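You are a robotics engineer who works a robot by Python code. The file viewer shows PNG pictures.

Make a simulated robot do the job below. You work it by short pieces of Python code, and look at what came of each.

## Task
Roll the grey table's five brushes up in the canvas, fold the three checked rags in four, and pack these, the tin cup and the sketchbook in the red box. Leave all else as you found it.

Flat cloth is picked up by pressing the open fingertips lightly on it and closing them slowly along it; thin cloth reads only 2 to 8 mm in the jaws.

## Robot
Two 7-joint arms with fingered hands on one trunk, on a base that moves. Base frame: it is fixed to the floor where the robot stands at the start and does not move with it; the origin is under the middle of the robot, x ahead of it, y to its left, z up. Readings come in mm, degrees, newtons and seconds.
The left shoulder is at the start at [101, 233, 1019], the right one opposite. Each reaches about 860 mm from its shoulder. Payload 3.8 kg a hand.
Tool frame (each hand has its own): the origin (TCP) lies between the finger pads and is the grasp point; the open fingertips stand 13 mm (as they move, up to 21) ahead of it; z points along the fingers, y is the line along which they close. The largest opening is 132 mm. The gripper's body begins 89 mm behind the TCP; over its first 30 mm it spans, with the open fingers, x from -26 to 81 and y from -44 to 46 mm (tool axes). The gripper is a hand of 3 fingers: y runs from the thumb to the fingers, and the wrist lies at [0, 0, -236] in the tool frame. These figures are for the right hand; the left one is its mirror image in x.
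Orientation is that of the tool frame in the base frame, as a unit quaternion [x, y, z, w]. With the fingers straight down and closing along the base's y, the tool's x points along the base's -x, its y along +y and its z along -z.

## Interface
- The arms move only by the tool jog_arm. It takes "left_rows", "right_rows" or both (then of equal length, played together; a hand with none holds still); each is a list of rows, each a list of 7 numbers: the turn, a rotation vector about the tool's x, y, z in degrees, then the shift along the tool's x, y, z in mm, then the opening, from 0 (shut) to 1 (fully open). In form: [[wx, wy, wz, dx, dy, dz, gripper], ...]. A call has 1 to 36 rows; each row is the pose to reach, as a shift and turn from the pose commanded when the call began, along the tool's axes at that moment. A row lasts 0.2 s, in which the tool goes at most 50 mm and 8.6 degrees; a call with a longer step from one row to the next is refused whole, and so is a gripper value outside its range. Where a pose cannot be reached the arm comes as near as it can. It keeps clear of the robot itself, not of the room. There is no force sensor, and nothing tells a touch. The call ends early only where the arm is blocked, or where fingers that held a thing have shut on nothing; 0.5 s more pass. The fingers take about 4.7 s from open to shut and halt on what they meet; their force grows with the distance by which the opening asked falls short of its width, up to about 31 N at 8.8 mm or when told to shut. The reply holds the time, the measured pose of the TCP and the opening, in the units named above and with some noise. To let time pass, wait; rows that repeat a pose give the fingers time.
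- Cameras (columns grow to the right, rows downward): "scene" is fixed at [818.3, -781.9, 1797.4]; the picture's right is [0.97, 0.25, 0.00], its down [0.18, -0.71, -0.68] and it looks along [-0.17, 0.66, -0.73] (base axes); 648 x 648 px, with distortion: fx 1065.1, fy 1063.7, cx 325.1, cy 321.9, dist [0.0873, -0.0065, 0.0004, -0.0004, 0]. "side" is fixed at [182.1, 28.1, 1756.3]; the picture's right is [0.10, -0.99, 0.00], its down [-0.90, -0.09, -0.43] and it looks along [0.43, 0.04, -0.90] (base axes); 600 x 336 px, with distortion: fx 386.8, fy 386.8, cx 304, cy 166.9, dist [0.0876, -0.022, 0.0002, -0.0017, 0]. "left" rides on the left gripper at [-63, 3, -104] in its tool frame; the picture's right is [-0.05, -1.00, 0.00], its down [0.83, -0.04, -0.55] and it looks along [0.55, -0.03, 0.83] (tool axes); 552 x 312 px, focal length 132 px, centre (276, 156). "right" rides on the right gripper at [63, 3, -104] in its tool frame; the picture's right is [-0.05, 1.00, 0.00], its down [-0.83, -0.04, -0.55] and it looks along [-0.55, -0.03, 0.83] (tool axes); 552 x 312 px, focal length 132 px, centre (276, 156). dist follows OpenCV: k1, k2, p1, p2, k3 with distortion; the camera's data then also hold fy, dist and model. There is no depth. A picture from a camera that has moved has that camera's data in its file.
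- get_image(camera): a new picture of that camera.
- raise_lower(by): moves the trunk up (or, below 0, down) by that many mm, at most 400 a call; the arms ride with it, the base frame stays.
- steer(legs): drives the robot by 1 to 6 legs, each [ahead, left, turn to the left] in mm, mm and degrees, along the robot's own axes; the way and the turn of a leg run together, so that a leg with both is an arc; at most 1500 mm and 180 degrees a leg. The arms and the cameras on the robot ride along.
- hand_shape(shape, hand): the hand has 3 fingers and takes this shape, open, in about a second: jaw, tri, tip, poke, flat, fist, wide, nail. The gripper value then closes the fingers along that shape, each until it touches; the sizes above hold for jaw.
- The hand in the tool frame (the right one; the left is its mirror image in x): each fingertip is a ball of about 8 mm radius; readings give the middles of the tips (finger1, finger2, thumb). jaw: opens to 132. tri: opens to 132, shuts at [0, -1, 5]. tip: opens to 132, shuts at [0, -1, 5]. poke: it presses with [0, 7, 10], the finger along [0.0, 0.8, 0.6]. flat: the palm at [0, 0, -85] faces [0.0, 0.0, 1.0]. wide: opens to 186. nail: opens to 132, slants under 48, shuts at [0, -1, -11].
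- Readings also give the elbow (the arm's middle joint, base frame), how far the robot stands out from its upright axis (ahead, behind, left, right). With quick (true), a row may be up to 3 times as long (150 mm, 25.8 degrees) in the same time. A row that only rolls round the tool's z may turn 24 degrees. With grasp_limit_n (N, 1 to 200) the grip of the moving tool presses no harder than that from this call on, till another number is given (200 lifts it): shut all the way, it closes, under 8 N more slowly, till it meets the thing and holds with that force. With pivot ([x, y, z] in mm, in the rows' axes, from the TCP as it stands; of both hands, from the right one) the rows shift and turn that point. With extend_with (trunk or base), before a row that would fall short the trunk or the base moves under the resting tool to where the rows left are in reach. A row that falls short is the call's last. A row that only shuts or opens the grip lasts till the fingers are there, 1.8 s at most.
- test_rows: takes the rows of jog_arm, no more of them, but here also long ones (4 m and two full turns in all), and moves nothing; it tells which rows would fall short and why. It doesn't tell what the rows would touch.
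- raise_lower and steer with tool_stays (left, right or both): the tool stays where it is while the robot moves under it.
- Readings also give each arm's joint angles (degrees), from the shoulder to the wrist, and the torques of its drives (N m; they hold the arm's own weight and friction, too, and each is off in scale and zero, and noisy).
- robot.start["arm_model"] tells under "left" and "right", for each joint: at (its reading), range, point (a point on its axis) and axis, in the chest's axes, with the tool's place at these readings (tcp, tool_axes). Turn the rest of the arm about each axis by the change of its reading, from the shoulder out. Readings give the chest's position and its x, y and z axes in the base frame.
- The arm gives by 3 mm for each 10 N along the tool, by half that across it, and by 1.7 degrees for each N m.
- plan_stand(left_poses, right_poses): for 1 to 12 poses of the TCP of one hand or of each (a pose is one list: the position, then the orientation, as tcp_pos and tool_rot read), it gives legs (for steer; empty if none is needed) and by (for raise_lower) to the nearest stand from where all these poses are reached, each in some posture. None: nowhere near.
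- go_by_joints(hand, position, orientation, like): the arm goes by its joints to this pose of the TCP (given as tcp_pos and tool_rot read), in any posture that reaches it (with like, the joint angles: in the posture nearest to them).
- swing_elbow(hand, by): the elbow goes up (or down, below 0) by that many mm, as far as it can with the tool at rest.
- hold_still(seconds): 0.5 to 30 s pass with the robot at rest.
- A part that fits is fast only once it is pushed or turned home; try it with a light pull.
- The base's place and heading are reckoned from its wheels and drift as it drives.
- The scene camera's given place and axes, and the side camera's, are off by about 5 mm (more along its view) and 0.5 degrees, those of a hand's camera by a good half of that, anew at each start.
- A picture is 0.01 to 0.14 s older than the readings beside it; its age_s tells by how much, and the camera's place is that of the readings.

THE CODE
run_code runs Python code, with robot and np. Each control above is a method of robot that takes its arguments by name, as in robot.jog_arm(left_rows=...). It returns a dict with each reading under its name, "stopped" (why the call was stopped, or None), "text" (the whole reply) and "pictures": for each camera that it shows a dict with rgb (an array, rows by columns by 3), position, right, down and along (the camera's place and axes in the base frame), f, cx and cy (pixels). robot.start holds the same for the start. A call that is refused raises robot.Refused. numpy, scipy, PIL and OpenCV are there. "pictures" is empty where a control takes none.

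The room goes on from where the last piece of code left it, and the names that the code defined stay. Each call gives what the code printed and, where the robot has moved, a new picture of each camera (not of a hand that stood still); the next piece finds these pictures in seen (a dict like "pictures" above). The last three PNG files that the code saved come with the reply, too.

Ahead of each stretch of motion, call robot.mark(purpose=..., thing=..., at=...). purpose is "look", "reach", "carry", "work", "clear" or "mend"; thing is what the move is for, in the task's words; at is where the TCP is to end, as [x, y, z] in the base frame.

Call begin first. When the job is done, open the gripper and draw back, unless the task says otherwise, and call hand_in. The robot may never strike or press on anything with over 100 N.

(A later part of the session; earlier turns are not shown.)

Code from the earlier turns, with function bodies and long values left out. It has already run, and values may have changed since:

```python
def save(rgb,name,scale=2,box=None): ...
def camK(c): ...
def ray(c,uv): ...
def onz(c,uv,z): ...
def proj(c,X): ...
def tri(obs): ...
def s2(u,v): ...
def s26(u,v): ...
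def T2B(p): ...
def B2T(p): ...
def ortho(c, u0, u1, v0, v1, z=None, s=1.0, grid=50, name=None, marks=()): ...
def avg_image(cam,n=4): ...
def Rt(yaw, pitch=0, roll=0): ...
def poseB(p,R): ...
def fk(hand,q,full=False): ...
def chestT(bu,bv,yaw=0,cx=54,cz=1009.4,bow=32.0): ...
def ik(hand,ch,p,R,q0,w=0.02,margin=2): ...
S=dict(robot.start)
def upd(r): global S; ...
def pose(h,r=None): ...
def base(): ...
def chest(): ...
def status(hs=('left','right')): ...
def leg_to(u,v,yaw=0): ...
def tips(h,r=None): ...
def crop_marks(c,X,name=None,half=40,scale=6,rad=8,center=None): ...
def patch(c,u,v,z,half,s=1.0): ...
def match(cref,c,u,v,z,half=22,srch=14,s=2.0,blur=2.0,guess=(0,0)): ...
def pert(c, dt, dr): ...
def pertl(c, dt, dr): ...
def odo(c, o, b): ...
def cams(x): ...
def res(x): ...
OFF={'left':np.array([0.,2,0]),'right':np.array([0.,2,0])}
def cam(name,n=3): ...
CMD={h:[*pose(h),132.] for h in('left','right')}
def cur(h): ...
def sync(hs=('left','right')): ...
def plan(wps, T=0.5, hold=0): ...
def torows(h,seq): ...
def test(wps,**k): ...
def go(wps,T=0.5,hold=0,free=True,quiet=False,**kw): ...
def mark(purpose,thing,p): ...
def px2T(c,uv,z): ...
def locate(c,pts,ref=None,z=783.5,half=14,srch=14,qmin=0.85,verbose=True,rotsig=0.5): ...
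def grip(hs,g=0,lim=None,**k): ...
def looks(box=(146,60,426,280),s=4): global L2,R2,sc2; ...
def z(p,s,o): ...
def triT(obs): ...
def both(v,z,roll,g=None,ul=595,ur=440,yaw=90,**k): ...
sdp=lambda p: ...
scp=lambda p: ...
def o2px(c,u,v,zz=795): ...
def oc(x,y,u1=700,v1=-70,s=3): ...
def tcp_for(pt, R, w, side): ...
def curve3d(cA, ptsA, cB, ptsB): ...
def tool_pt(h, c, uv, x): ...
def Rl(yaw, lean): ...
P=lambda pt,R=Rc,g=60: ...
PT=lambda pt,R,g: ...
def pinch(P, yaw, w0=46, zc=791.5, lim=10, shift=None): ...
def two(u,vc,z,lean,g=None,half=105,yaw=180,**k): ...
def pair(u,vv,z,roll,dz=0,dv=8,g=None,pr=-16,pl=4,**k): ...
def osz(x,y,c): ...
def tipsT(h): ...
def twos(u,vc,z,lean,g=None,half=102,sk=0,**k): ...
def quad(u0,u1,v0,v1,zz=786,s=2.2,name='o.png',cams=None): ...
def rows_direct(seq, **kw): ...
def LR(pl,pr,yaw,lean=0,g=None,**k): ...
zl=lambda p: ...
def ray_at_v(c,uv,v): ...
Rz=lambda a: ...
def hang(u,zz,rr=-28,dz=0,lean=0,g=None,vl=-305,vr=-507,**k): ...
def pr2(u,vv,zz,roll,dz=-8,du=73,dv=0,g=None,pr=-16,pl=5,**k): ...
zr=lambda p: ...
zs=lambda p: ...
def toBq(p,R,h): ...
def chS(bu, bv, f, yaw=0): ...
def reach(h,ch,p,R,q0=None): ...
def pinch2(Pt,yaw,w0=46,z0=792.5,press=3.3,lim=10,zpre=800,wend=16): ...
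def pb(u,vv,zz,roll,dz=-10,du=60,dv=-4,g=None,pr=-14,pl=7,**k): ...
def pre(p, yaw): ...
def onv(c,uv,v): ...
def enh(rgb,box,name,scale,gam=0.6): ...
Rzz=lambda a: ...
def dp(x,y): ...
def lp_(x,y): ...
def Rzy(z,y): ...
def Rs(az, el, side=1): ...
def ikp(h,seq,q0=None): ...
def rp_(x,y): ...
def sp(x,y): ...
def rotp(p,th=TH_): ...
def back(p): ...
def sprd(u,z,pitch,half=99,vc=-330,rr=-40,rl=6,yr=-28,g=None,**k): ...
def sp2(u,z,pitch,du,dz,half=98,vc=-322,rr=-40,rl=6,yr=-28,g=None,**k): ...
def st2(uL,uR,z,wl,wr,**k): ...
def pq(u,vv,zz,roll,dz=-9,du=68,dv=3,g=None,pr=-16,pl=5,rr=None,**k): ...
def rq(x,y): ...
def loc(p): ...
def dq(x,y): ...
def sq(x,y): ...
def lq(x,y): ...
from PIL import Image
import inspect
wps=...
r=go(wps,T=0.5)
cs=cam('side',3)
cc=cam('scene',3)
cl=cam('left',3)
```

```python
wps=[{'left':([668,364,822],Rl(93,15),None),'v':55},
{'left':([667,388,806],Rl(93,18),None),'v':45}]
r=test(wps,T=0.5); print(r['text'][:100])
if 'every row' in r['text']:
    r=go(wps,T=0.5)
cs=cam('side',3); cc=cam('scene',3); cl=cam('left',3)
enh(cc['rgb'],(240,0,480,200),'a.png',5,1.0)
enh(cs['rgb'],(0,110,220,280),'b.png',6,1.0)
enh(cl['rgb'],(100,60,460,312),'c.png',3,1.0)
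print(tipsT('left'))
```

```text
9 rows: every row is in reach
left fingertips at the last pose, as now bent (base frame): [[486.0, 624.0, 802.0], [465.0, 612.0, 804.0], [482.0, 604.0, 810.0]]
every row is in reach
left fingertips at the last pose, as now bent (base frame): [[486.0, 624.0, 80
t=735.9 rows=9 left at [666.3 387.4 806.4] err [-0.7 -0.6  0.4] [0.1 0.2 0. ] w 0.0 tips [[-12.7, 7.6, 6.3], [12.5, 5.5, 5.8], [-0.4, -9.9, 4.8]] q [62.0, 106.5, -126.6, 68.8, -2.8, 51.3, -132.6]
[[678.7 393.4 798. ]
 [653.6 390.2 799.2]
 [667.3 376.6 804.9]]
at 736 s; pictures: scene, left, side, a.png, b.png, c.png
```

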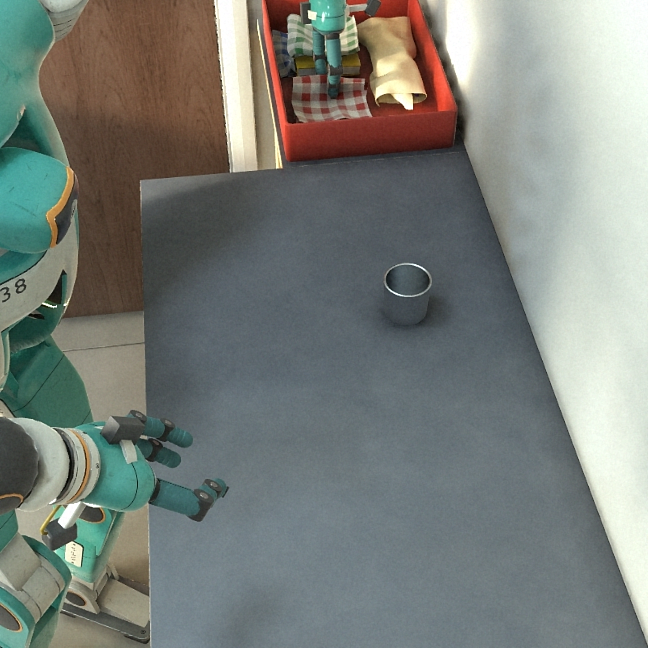

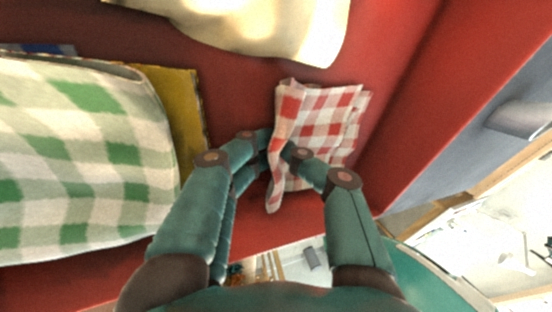

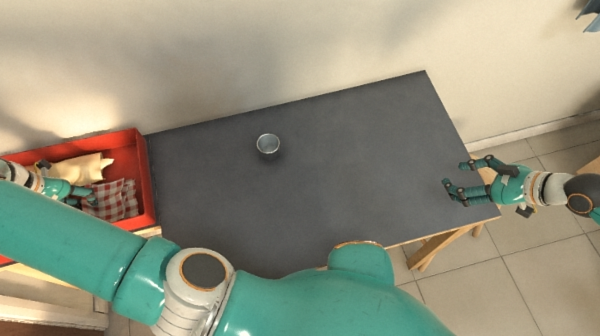

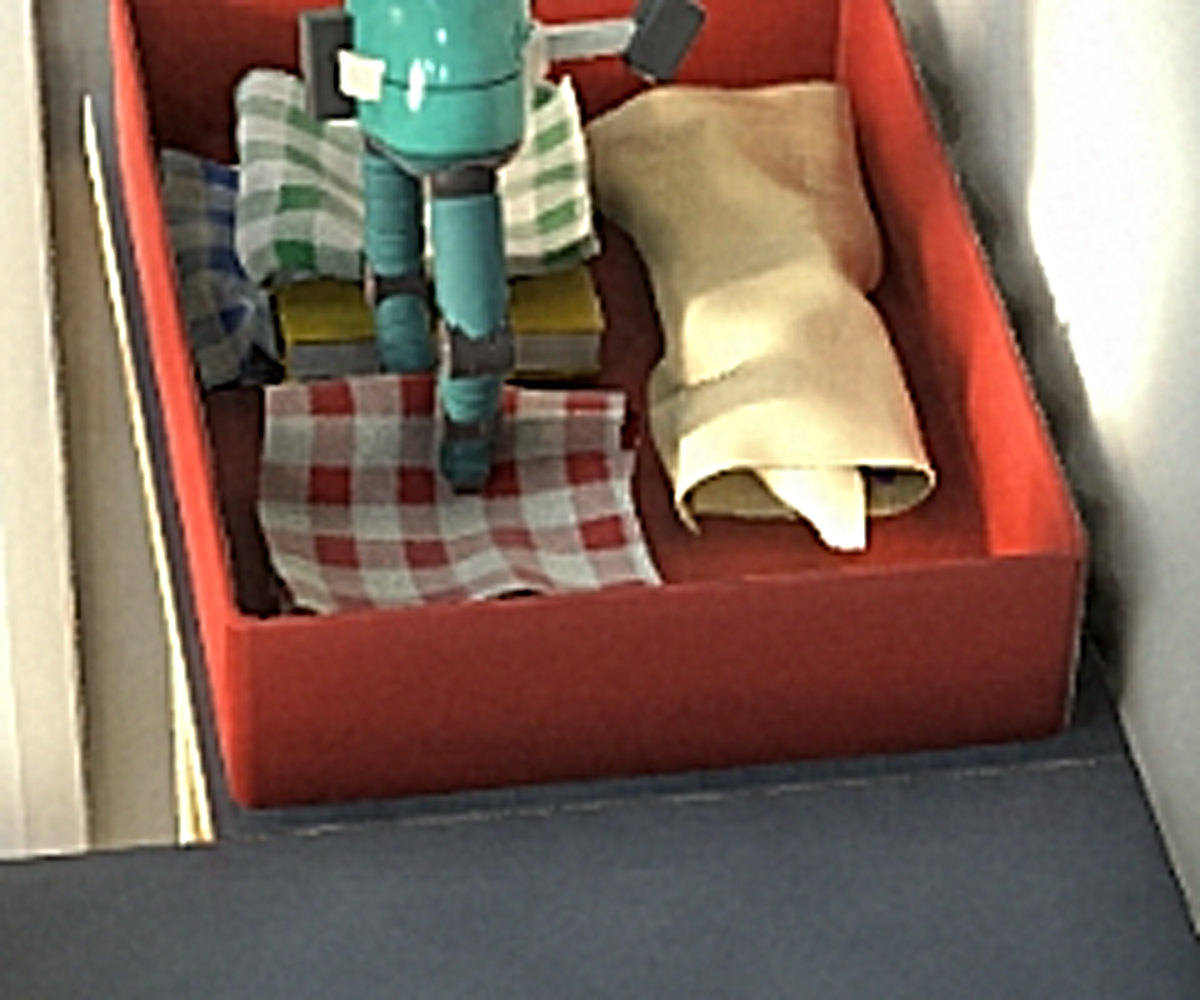

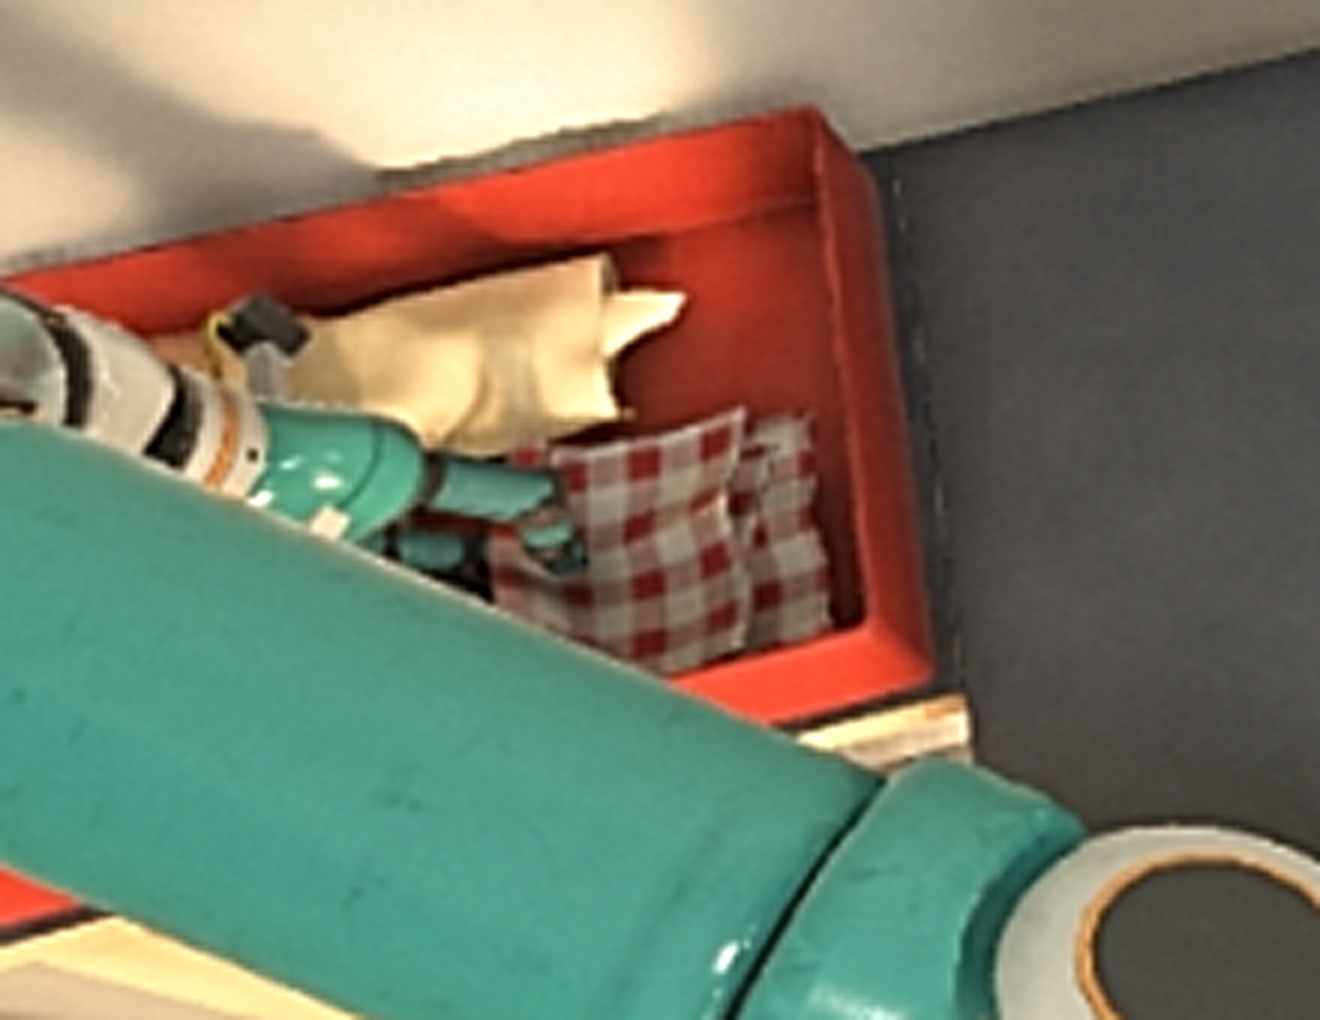

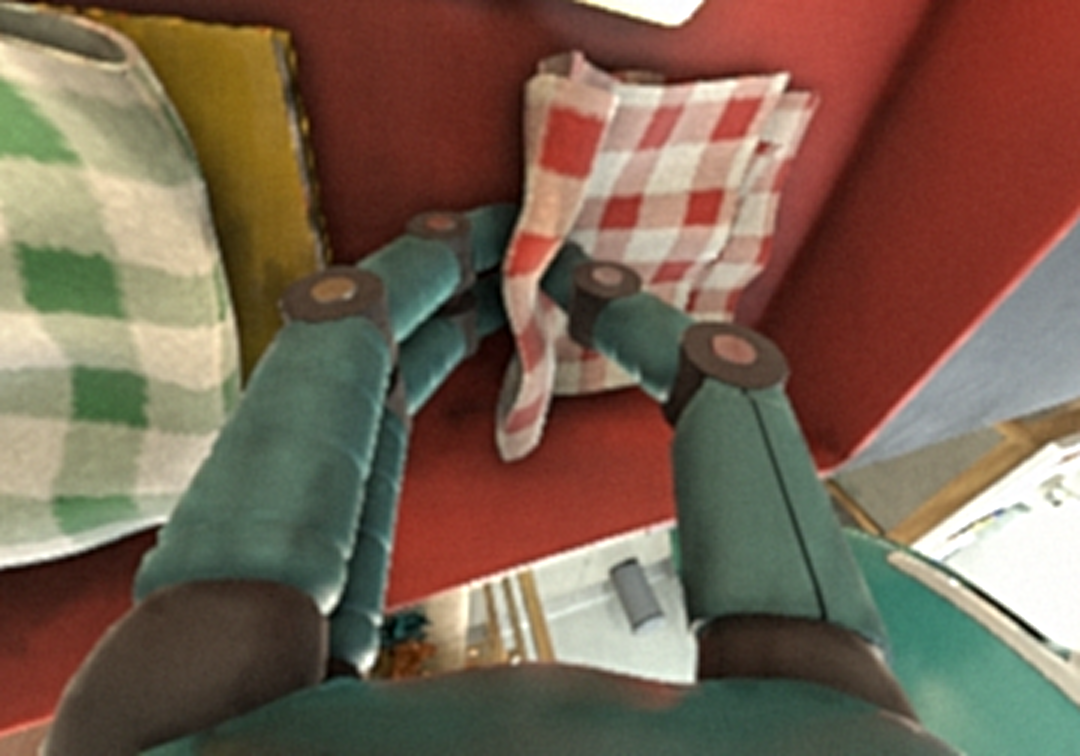

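```python
CMD['left'][2]=S['left_grip_width']
wps=[{'left':([666,403,814],Rl(93,6),35),'t':1.2},
{'left':([666,402,850],Rl(93,4),40),'v':60},
{'left':([675,370,915],Rl(110,0),60),'v':130}]
r=test(wps,T=0.5); print(r['text'][:100])
CH=chest(); ikp('left',[(w['left'][0],w['left'][1]) for w in wps]+[([690,200,950],Rl(150,0)),([700,50,940],Rl(180,0)),([700,-85,900],Rl(190,0)),([700,-85,840],Rl(190,0)),([700,-85,930],Rl(190,0)),([740,150,940],Rl(190,0)),([764,292,930],Rl(190,0)),([764,292,845],Rl(190,0))])
```

```text
16 rows: every row is in reach
left fingertips at the last pose, as now bent (base frame): [[496.0, 614.0, 913.0], [479.0, 597.0, 915.0], [498.0, 593.0, 916.0]]
every row is in reach
left fingertips at the last pose, as now bent (base frame): [[496.0, 614.0, 91
left [666 403 814] e 0.0 er 0.0 [  65.  112. -120.   78.  -30.   43. -111.] elbow [ 474.  348. 1264.]
left [666 402 850] e 0.0 er 0.0 [  65.  118. -113.   82.  -42.   47. -102.] elbow [ 451.  355. 1283.]
left [675 370 915] e 0.0 er 0.0 [ 63. 124. -96.  91. -58.  56. -68.] elbow [ 424.  358. 1309.]
left [690 200 950] e 0.0 er 0.0 [ 70. 118. -80. 108. -73.  68.   7.] elbow [ 456.  348. 1296.]
left [700  50 940] e 0.0 er 0.0 [ 78.  98. -78. 109. -81.  75.  61.] elbow [ 541.  291. 1254.]
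left [700 -85 900] e 0.0 er 0.0 [ 83.  76. -80. 101. -87.  76.  86.] elbow [ 606.  191. 1211.]
left [700 -85 840] e 0.0 er 0.0 [ 77.  72. -82.  98. -91.  70.  86.] elbow [ 610.  182. 1183.]
left [700 -85 930] e 0.0 er 0.0 [ 85.  77. -78. 101. -85.  79.  85.] elbow [ 604.  194. 1224.]
left [740 150 940] e 0.0 er 0.0 [ 77. 106. -83.  98. -76.  72.  51.] elbow [ 512.  317. 1267.]
left [764 292 930] e 0.0 er 0.0 [ 71. 110. -90.  80. -65.  68.  23.] elbow [ 491.  333. 1272.]
left [764 292 845] e 0.0 er 0.0 [ 64. 103. -94.  77. -62.  56.  22.] elbow [ 516.  321. 1243.]
at 736 s; pictures: scene, side
```

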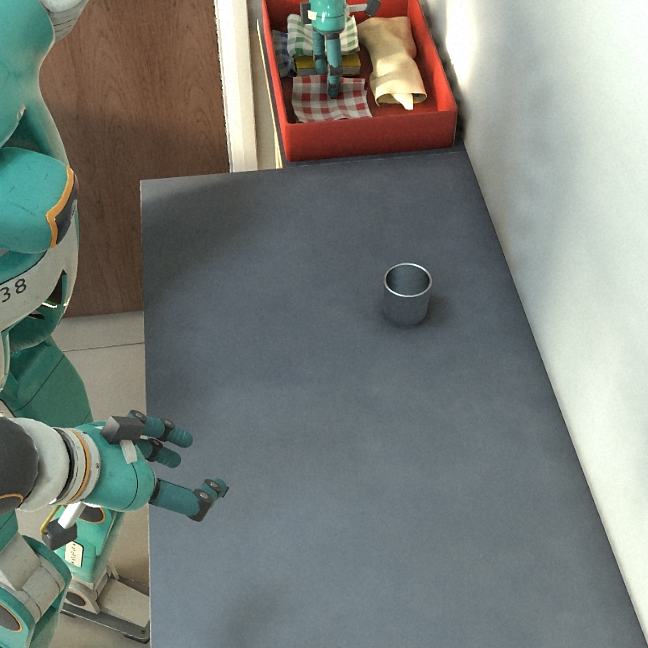

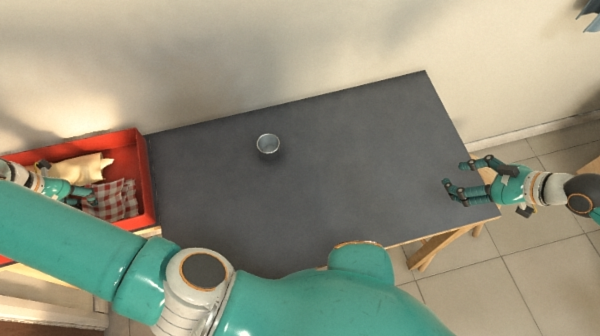

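```python
mark('clear','red checked rag',[675,370,915])
r=go(wps,T=0.5)
cs=cam('side',3); cc=cam('scene',3); cl=cam('left',3)
enh(cc['rgb'],(240,0,480,200),'a.png',5,1.0)
enh(cs['rgb'],(0,110,220,280),'b.png',6,1.0)
enh(cl['rgb'],(100,20,460,272),'c.png',3,1.0)
```

```text
t=739.7 rows=16 left at [674.6 370.3 915.8] err [-0.4  0.3  0.8] [-0.1  0.  -0.1] w 59.7 tips [[-11.8, 38.2, 5.7], [12.7, 38.5, 5.7], [0.6, -38.9, 4.1]] q [67.4, 124.6, -99.5, 91.2, -59.9, 57.3, -67.0]
at 740 s; pictures: scene, left, side, a.png, b.png, c.png
```

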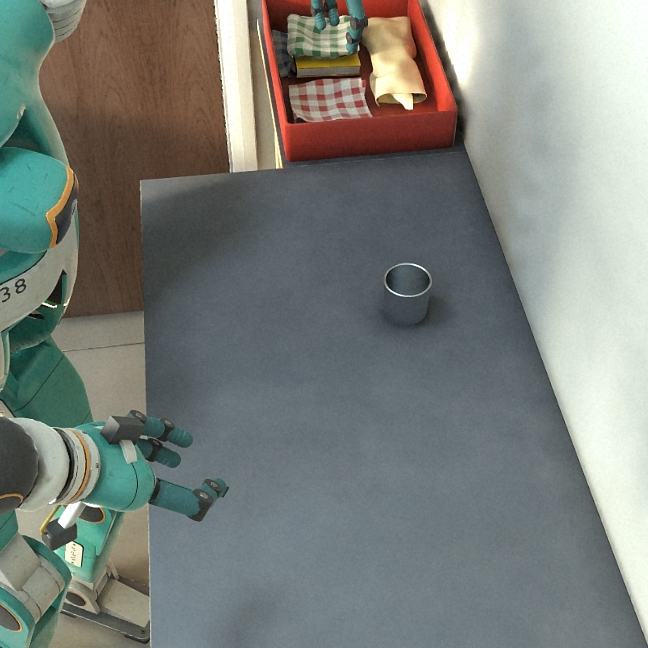

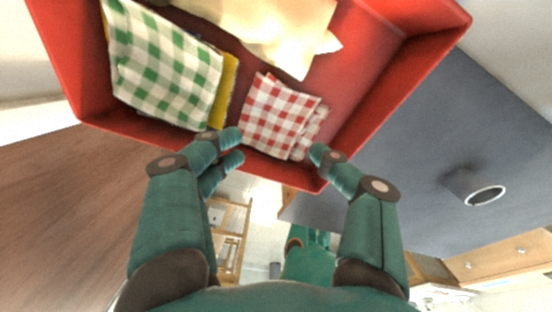

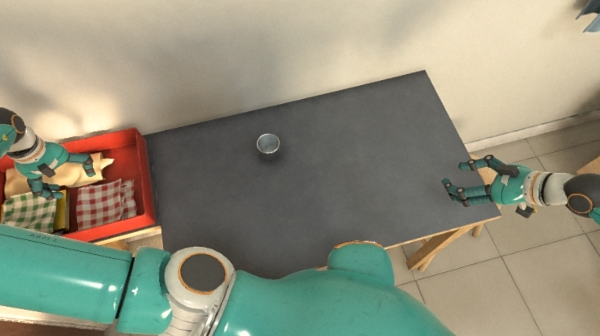

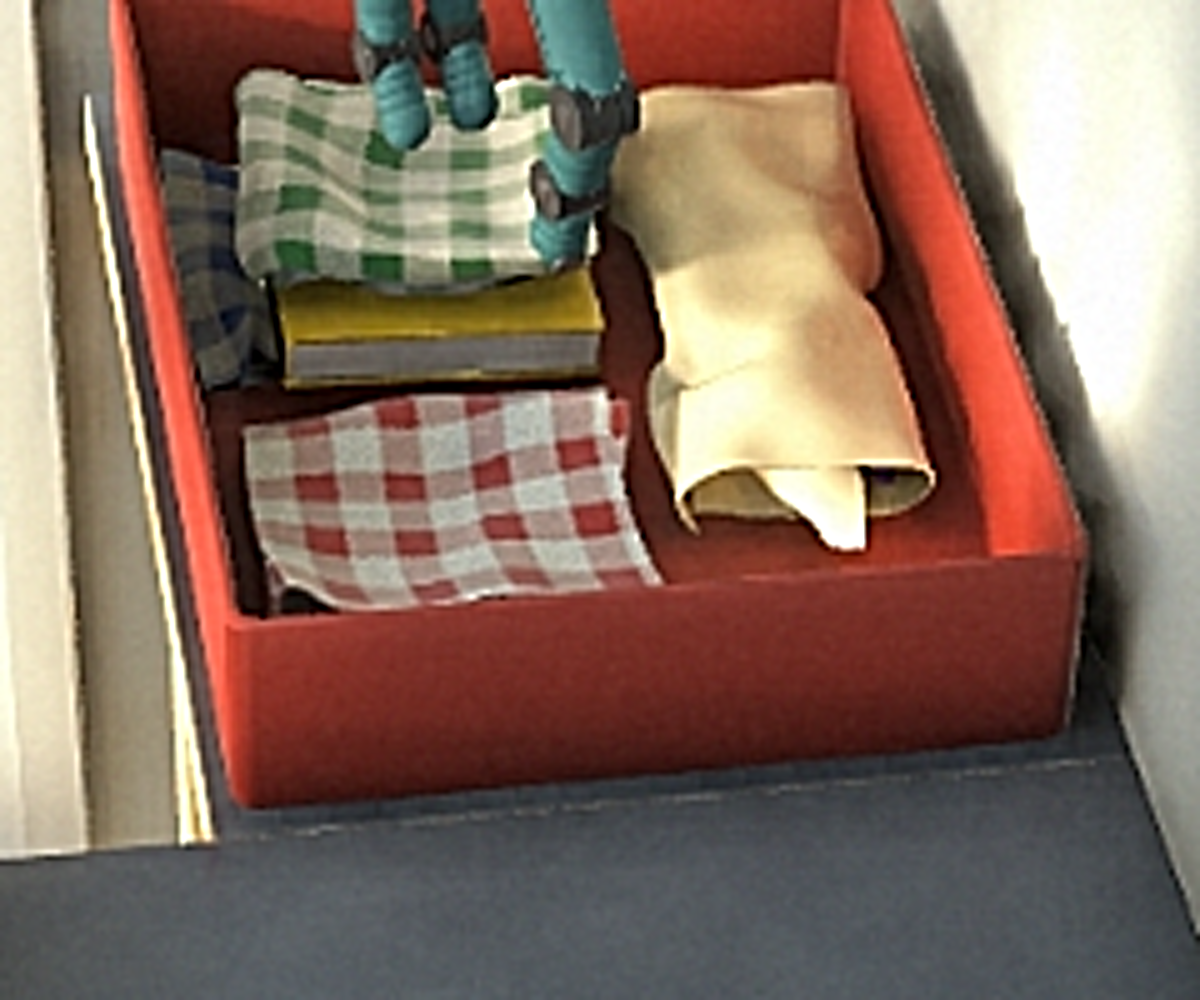

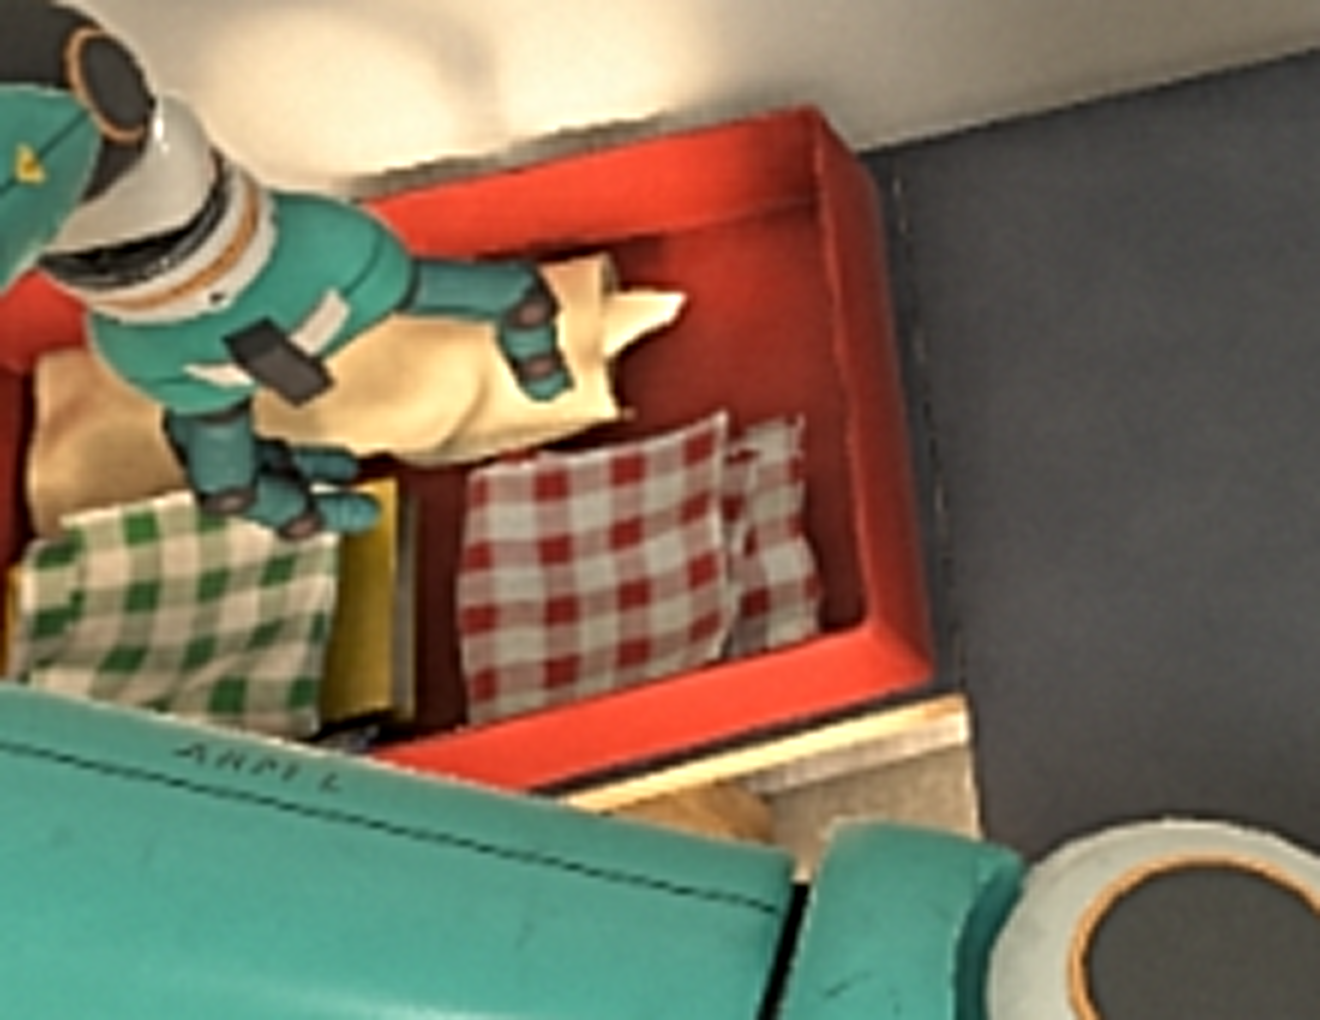

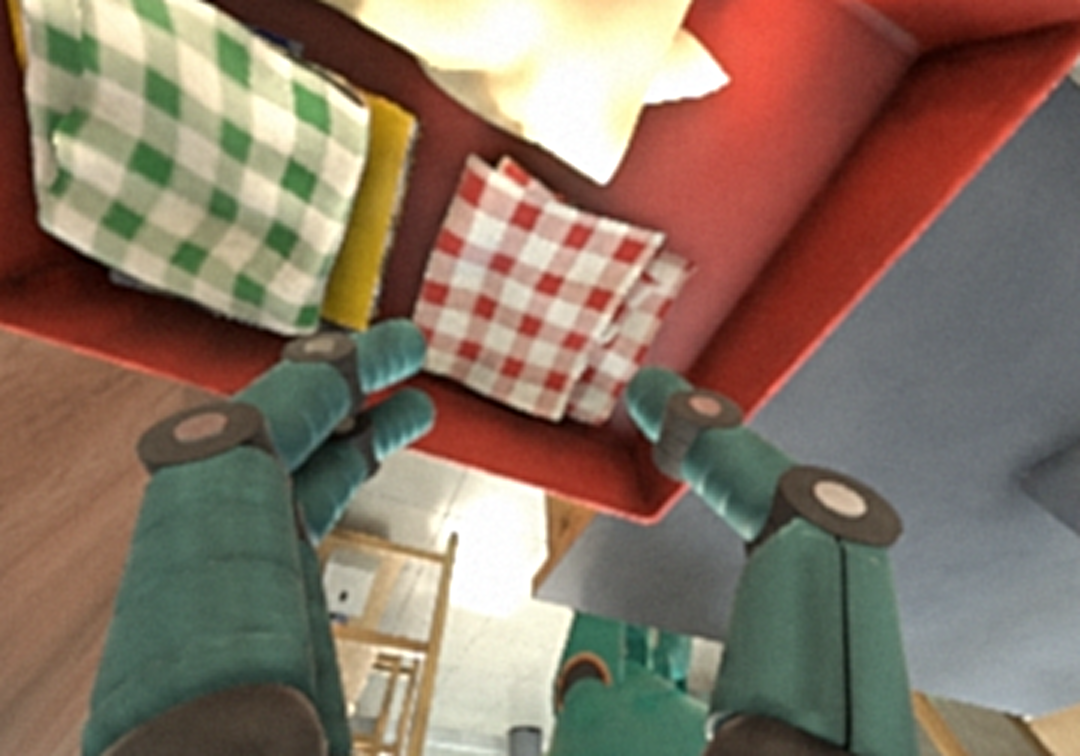

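```python
ortho(cl,570,850,220,460,z=790,s=4,grid=20,name='a.png')
ortho(cs,570,850,220,460,z=790,s=4,grid=20,name='b.png')
def cpx(x,y): return (100+x/3,20+y/3)
print('rag far corners',px2T(cl,cpx(665,236),796),px2T(cl,cpx(695,265),791),px2T(cl,cpx(472,157),796),px2T(cl,cpx(505,157),792))
print('floor corner',px2T(cl,cpx(920,55),787), 'rim near right',px2T(cl,cpx(652,518),857),'rim far right',px2T(cl,(470,22),857))
print('tab',triT([(cl,cpx(728,80)),(cs,(686/6,110+297/6)),(cc,(240+850/5,548/5))]))
print('roll corner',triT([(cl,cpx(606,183)),(cs,(620/6,110+415/6)),(cc,(240+685/5,500/5))]))
enh(cc['rgb'],(365,245,450,340),'c.png',10,1.0)
```

```text
rag far corners [722.1 311.4 796. ] [715.7 285.5 791. ] [715.9 416.3 796. ] [721.9 402.  792. ]
floor corner [829.  246.5 787. ] rim near right [586.1 250.2 857. ] rim far right [829.1 249.1 857. ]
tab (array([783.5, 324.2, 801.5]), [1.8, 0.7, 1.1])
roll corner (array([732.3, 354.1, 803.1]), [1.2, 2.1, 2.8])
at 740 s; pictures: a.png, b.png, c.png
```

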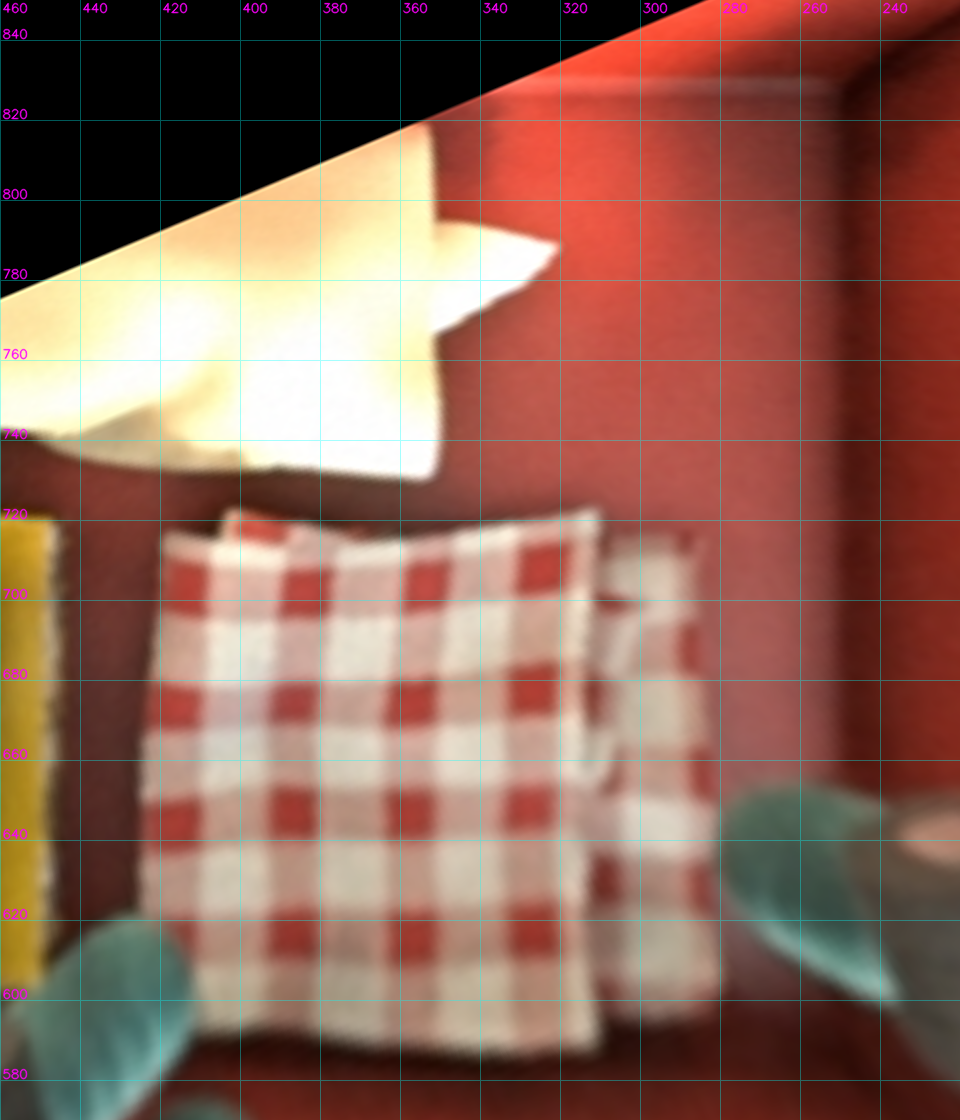

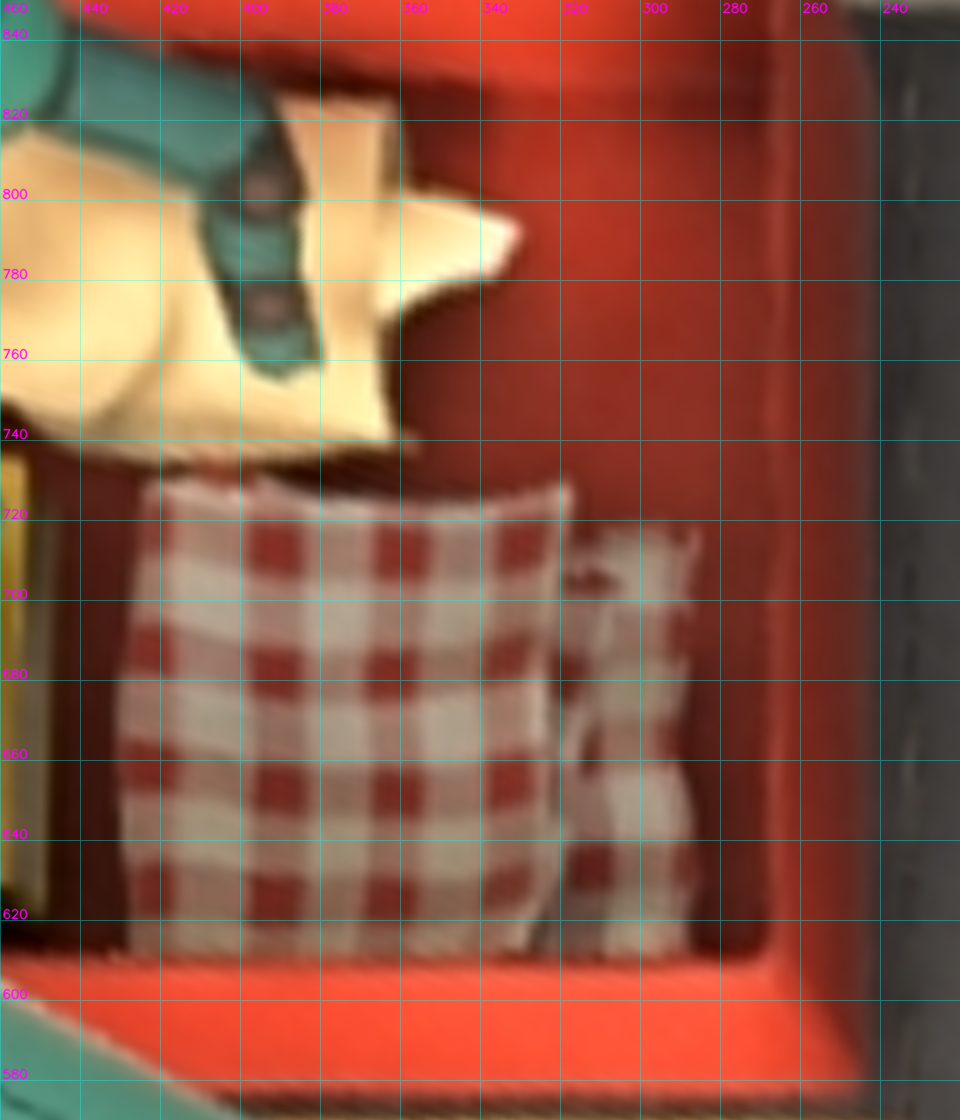

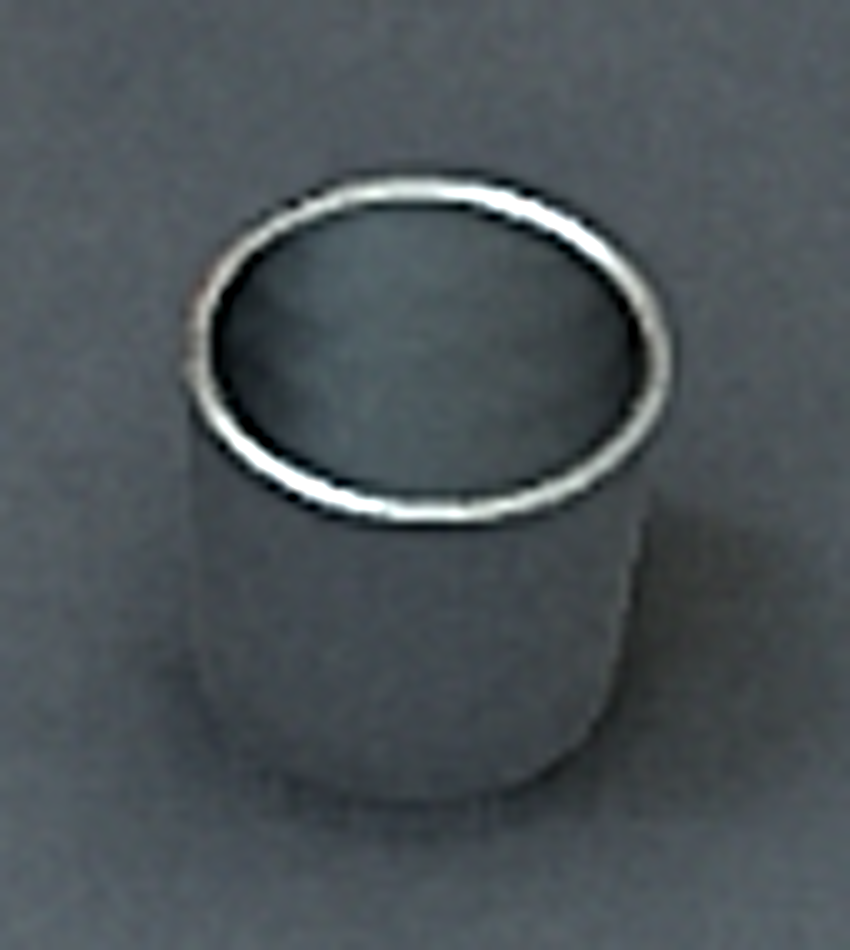

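```python
enh(cs['rgb'],(248,124,290,166),'a.png',20,1.0)
enh(cl['rgb'],(440,160,520,220),'b.png',10,1.0)
ortho(cc,640,760,-145,-25,z=847,s=6,grid=10,name='c.png')
```

```text
at 740 s; pictures: a.png, b.png, c.png
```

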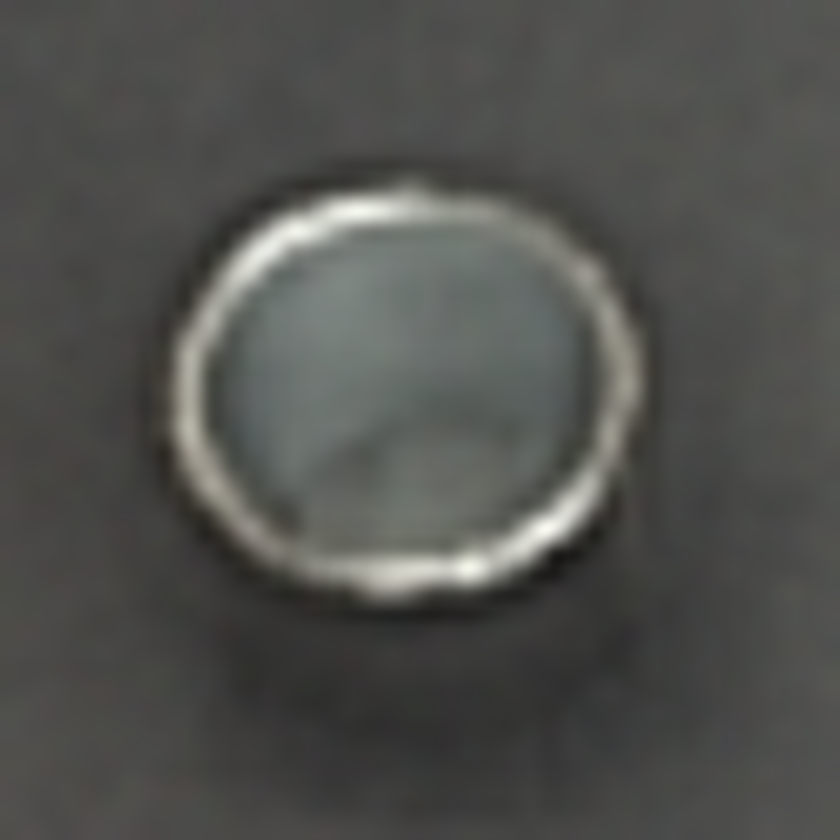

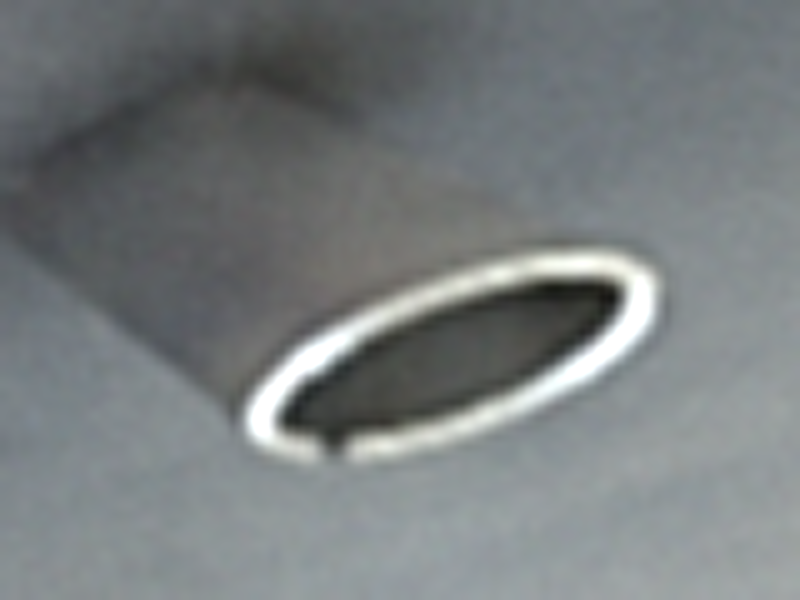

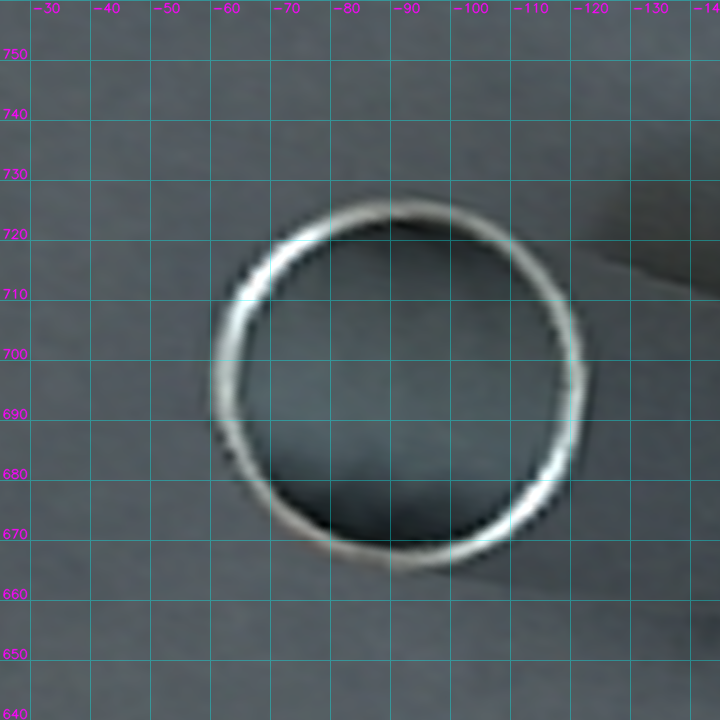

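```python
pc=(365+430/10-0.5,245+350/10-0.5); ps=(248+405/20-0.5,124+392/20-0.5); pl=(440+450/10-0.5,160+355/10-0.5)
print(triT([(cc,pc),(cs,ps)]),triT([(cc,pc),(cl,pl)]),triT([(cs,ps),(cl,pl)]),triT([(cc,pc),(cs,ps),(cl,pl)]))
print('bottom front',px2T(cc,(365+415/10-0.5,245+803/10-0.5),782))
wps=[{'left':([690,220,945],Rl(145,0),80),'v':200},
{'left':([697,30,935],Rl(180,0),88),'v':210},
{'left':([697,-75,905],Rl(186,0),88),'v':150}]
r=test(wps,T=0.5); print(r['text'][:100])
```

```text
(array([697.7, -84.9, 839.5]), [0.4, 0.4]) (array([698.2, -84.9, 839.8]), [0.3, 0.3]) (array([698. , -85.1, 839.4]), [0.6, 0.6]) (array([698. , -85. , 839.6]), [0.2, 0.6, 0.6])
bottom front [ 694.2 -110.   782. ]
15 rows: every row is in reach
left fingertips at the last pose, as now bent (base frame): [[640.0, 189.0, 906.0], [651.0, 168.0, 906.0], [713.0, 214.0, 907.0]]
every row is in reach
left fingertips at the last pose, as now bent (base frame): [[640.0, 189.0, 90
at 740 s; pictures: scene, side
```

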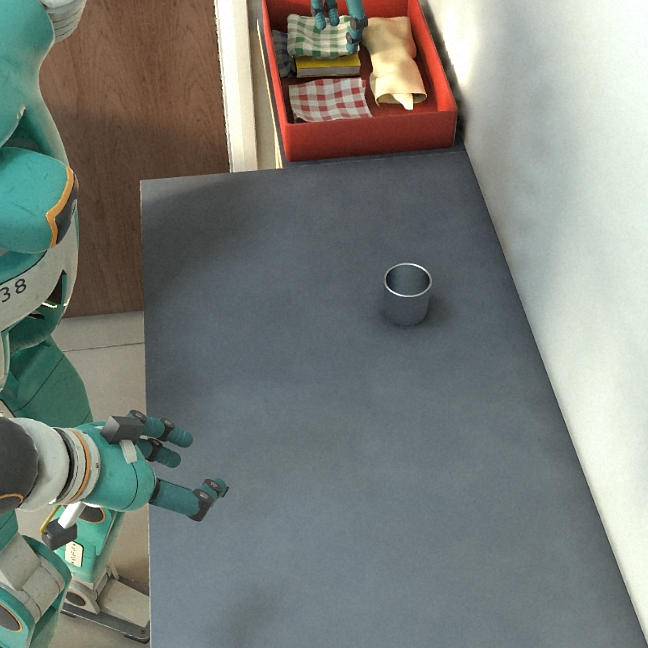

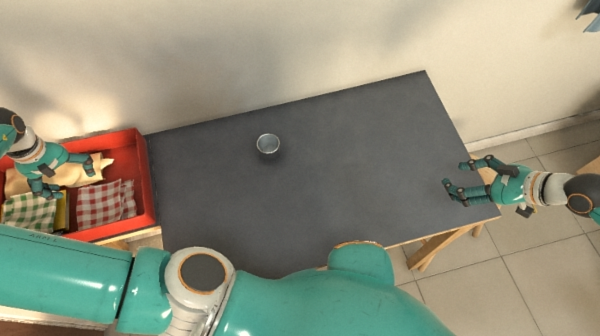

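```python
mark('reach','tin cup',[698,-85,829])
wps=[{'left':([690,220,945],Rl(145,0),80),'v':200},
{'left':([697,30,935],Rl(180,0),88),'v':210},
{'left':([698,-75,895],Rl(186,0),88),'v':150},
{'left':([698,-85,865],Rl(186,0),88),'v':80},
{'left':([698,-85,829],Rl(186,0),88),'v':60}]
r=test(wps,T=0.5); print(r['text'][:40])
if 'every row' in r['text']:
    r=go(wps,T=0.5)
cs=cam('side',3); cc=cam('scene',3); cl=cam('left',3)
enh(cc['rgb'],(330,200,490,350),'a.png',6,1.0)
enh(cl['rgb'],(100,60,460,312),'c.png',3,1.0)
ortho(cl,630,770,-150,-20,z=840,s=5,grid=10,name='b.png')
print(tipsT('left'))
```

```text
20 rows: every row is in reach
left fingertips at the last pose, as now bent (base frame): [[644.0, 180.0, 830.0], [656.0, 159.0, 830.0], [718.0, 205.0, 831.0]]
every row is in reach
left fingertips at
t=744.0 rows=20 left at [698.6 -85.2 829.7] err [ 0.6 -0.2  0.7] [-0.2  0.3 -0.1] w 87.4 tips [[-12.2, 51.9, 5.1], [11.3, 52.2, 4.9], [0.5, -53.7, 4.0]] q [72.3, 71.2, -75.5, 98.1, -94.1, 72.3, 81.9]
[[ 645.7  -78.4  824.8]
 [ 647.8 -101.8  825.1]
 [ 752.1  -80.2  825.4]]
at 744 s; pictures: scene, left, side, a.png, c.png, b.png
```

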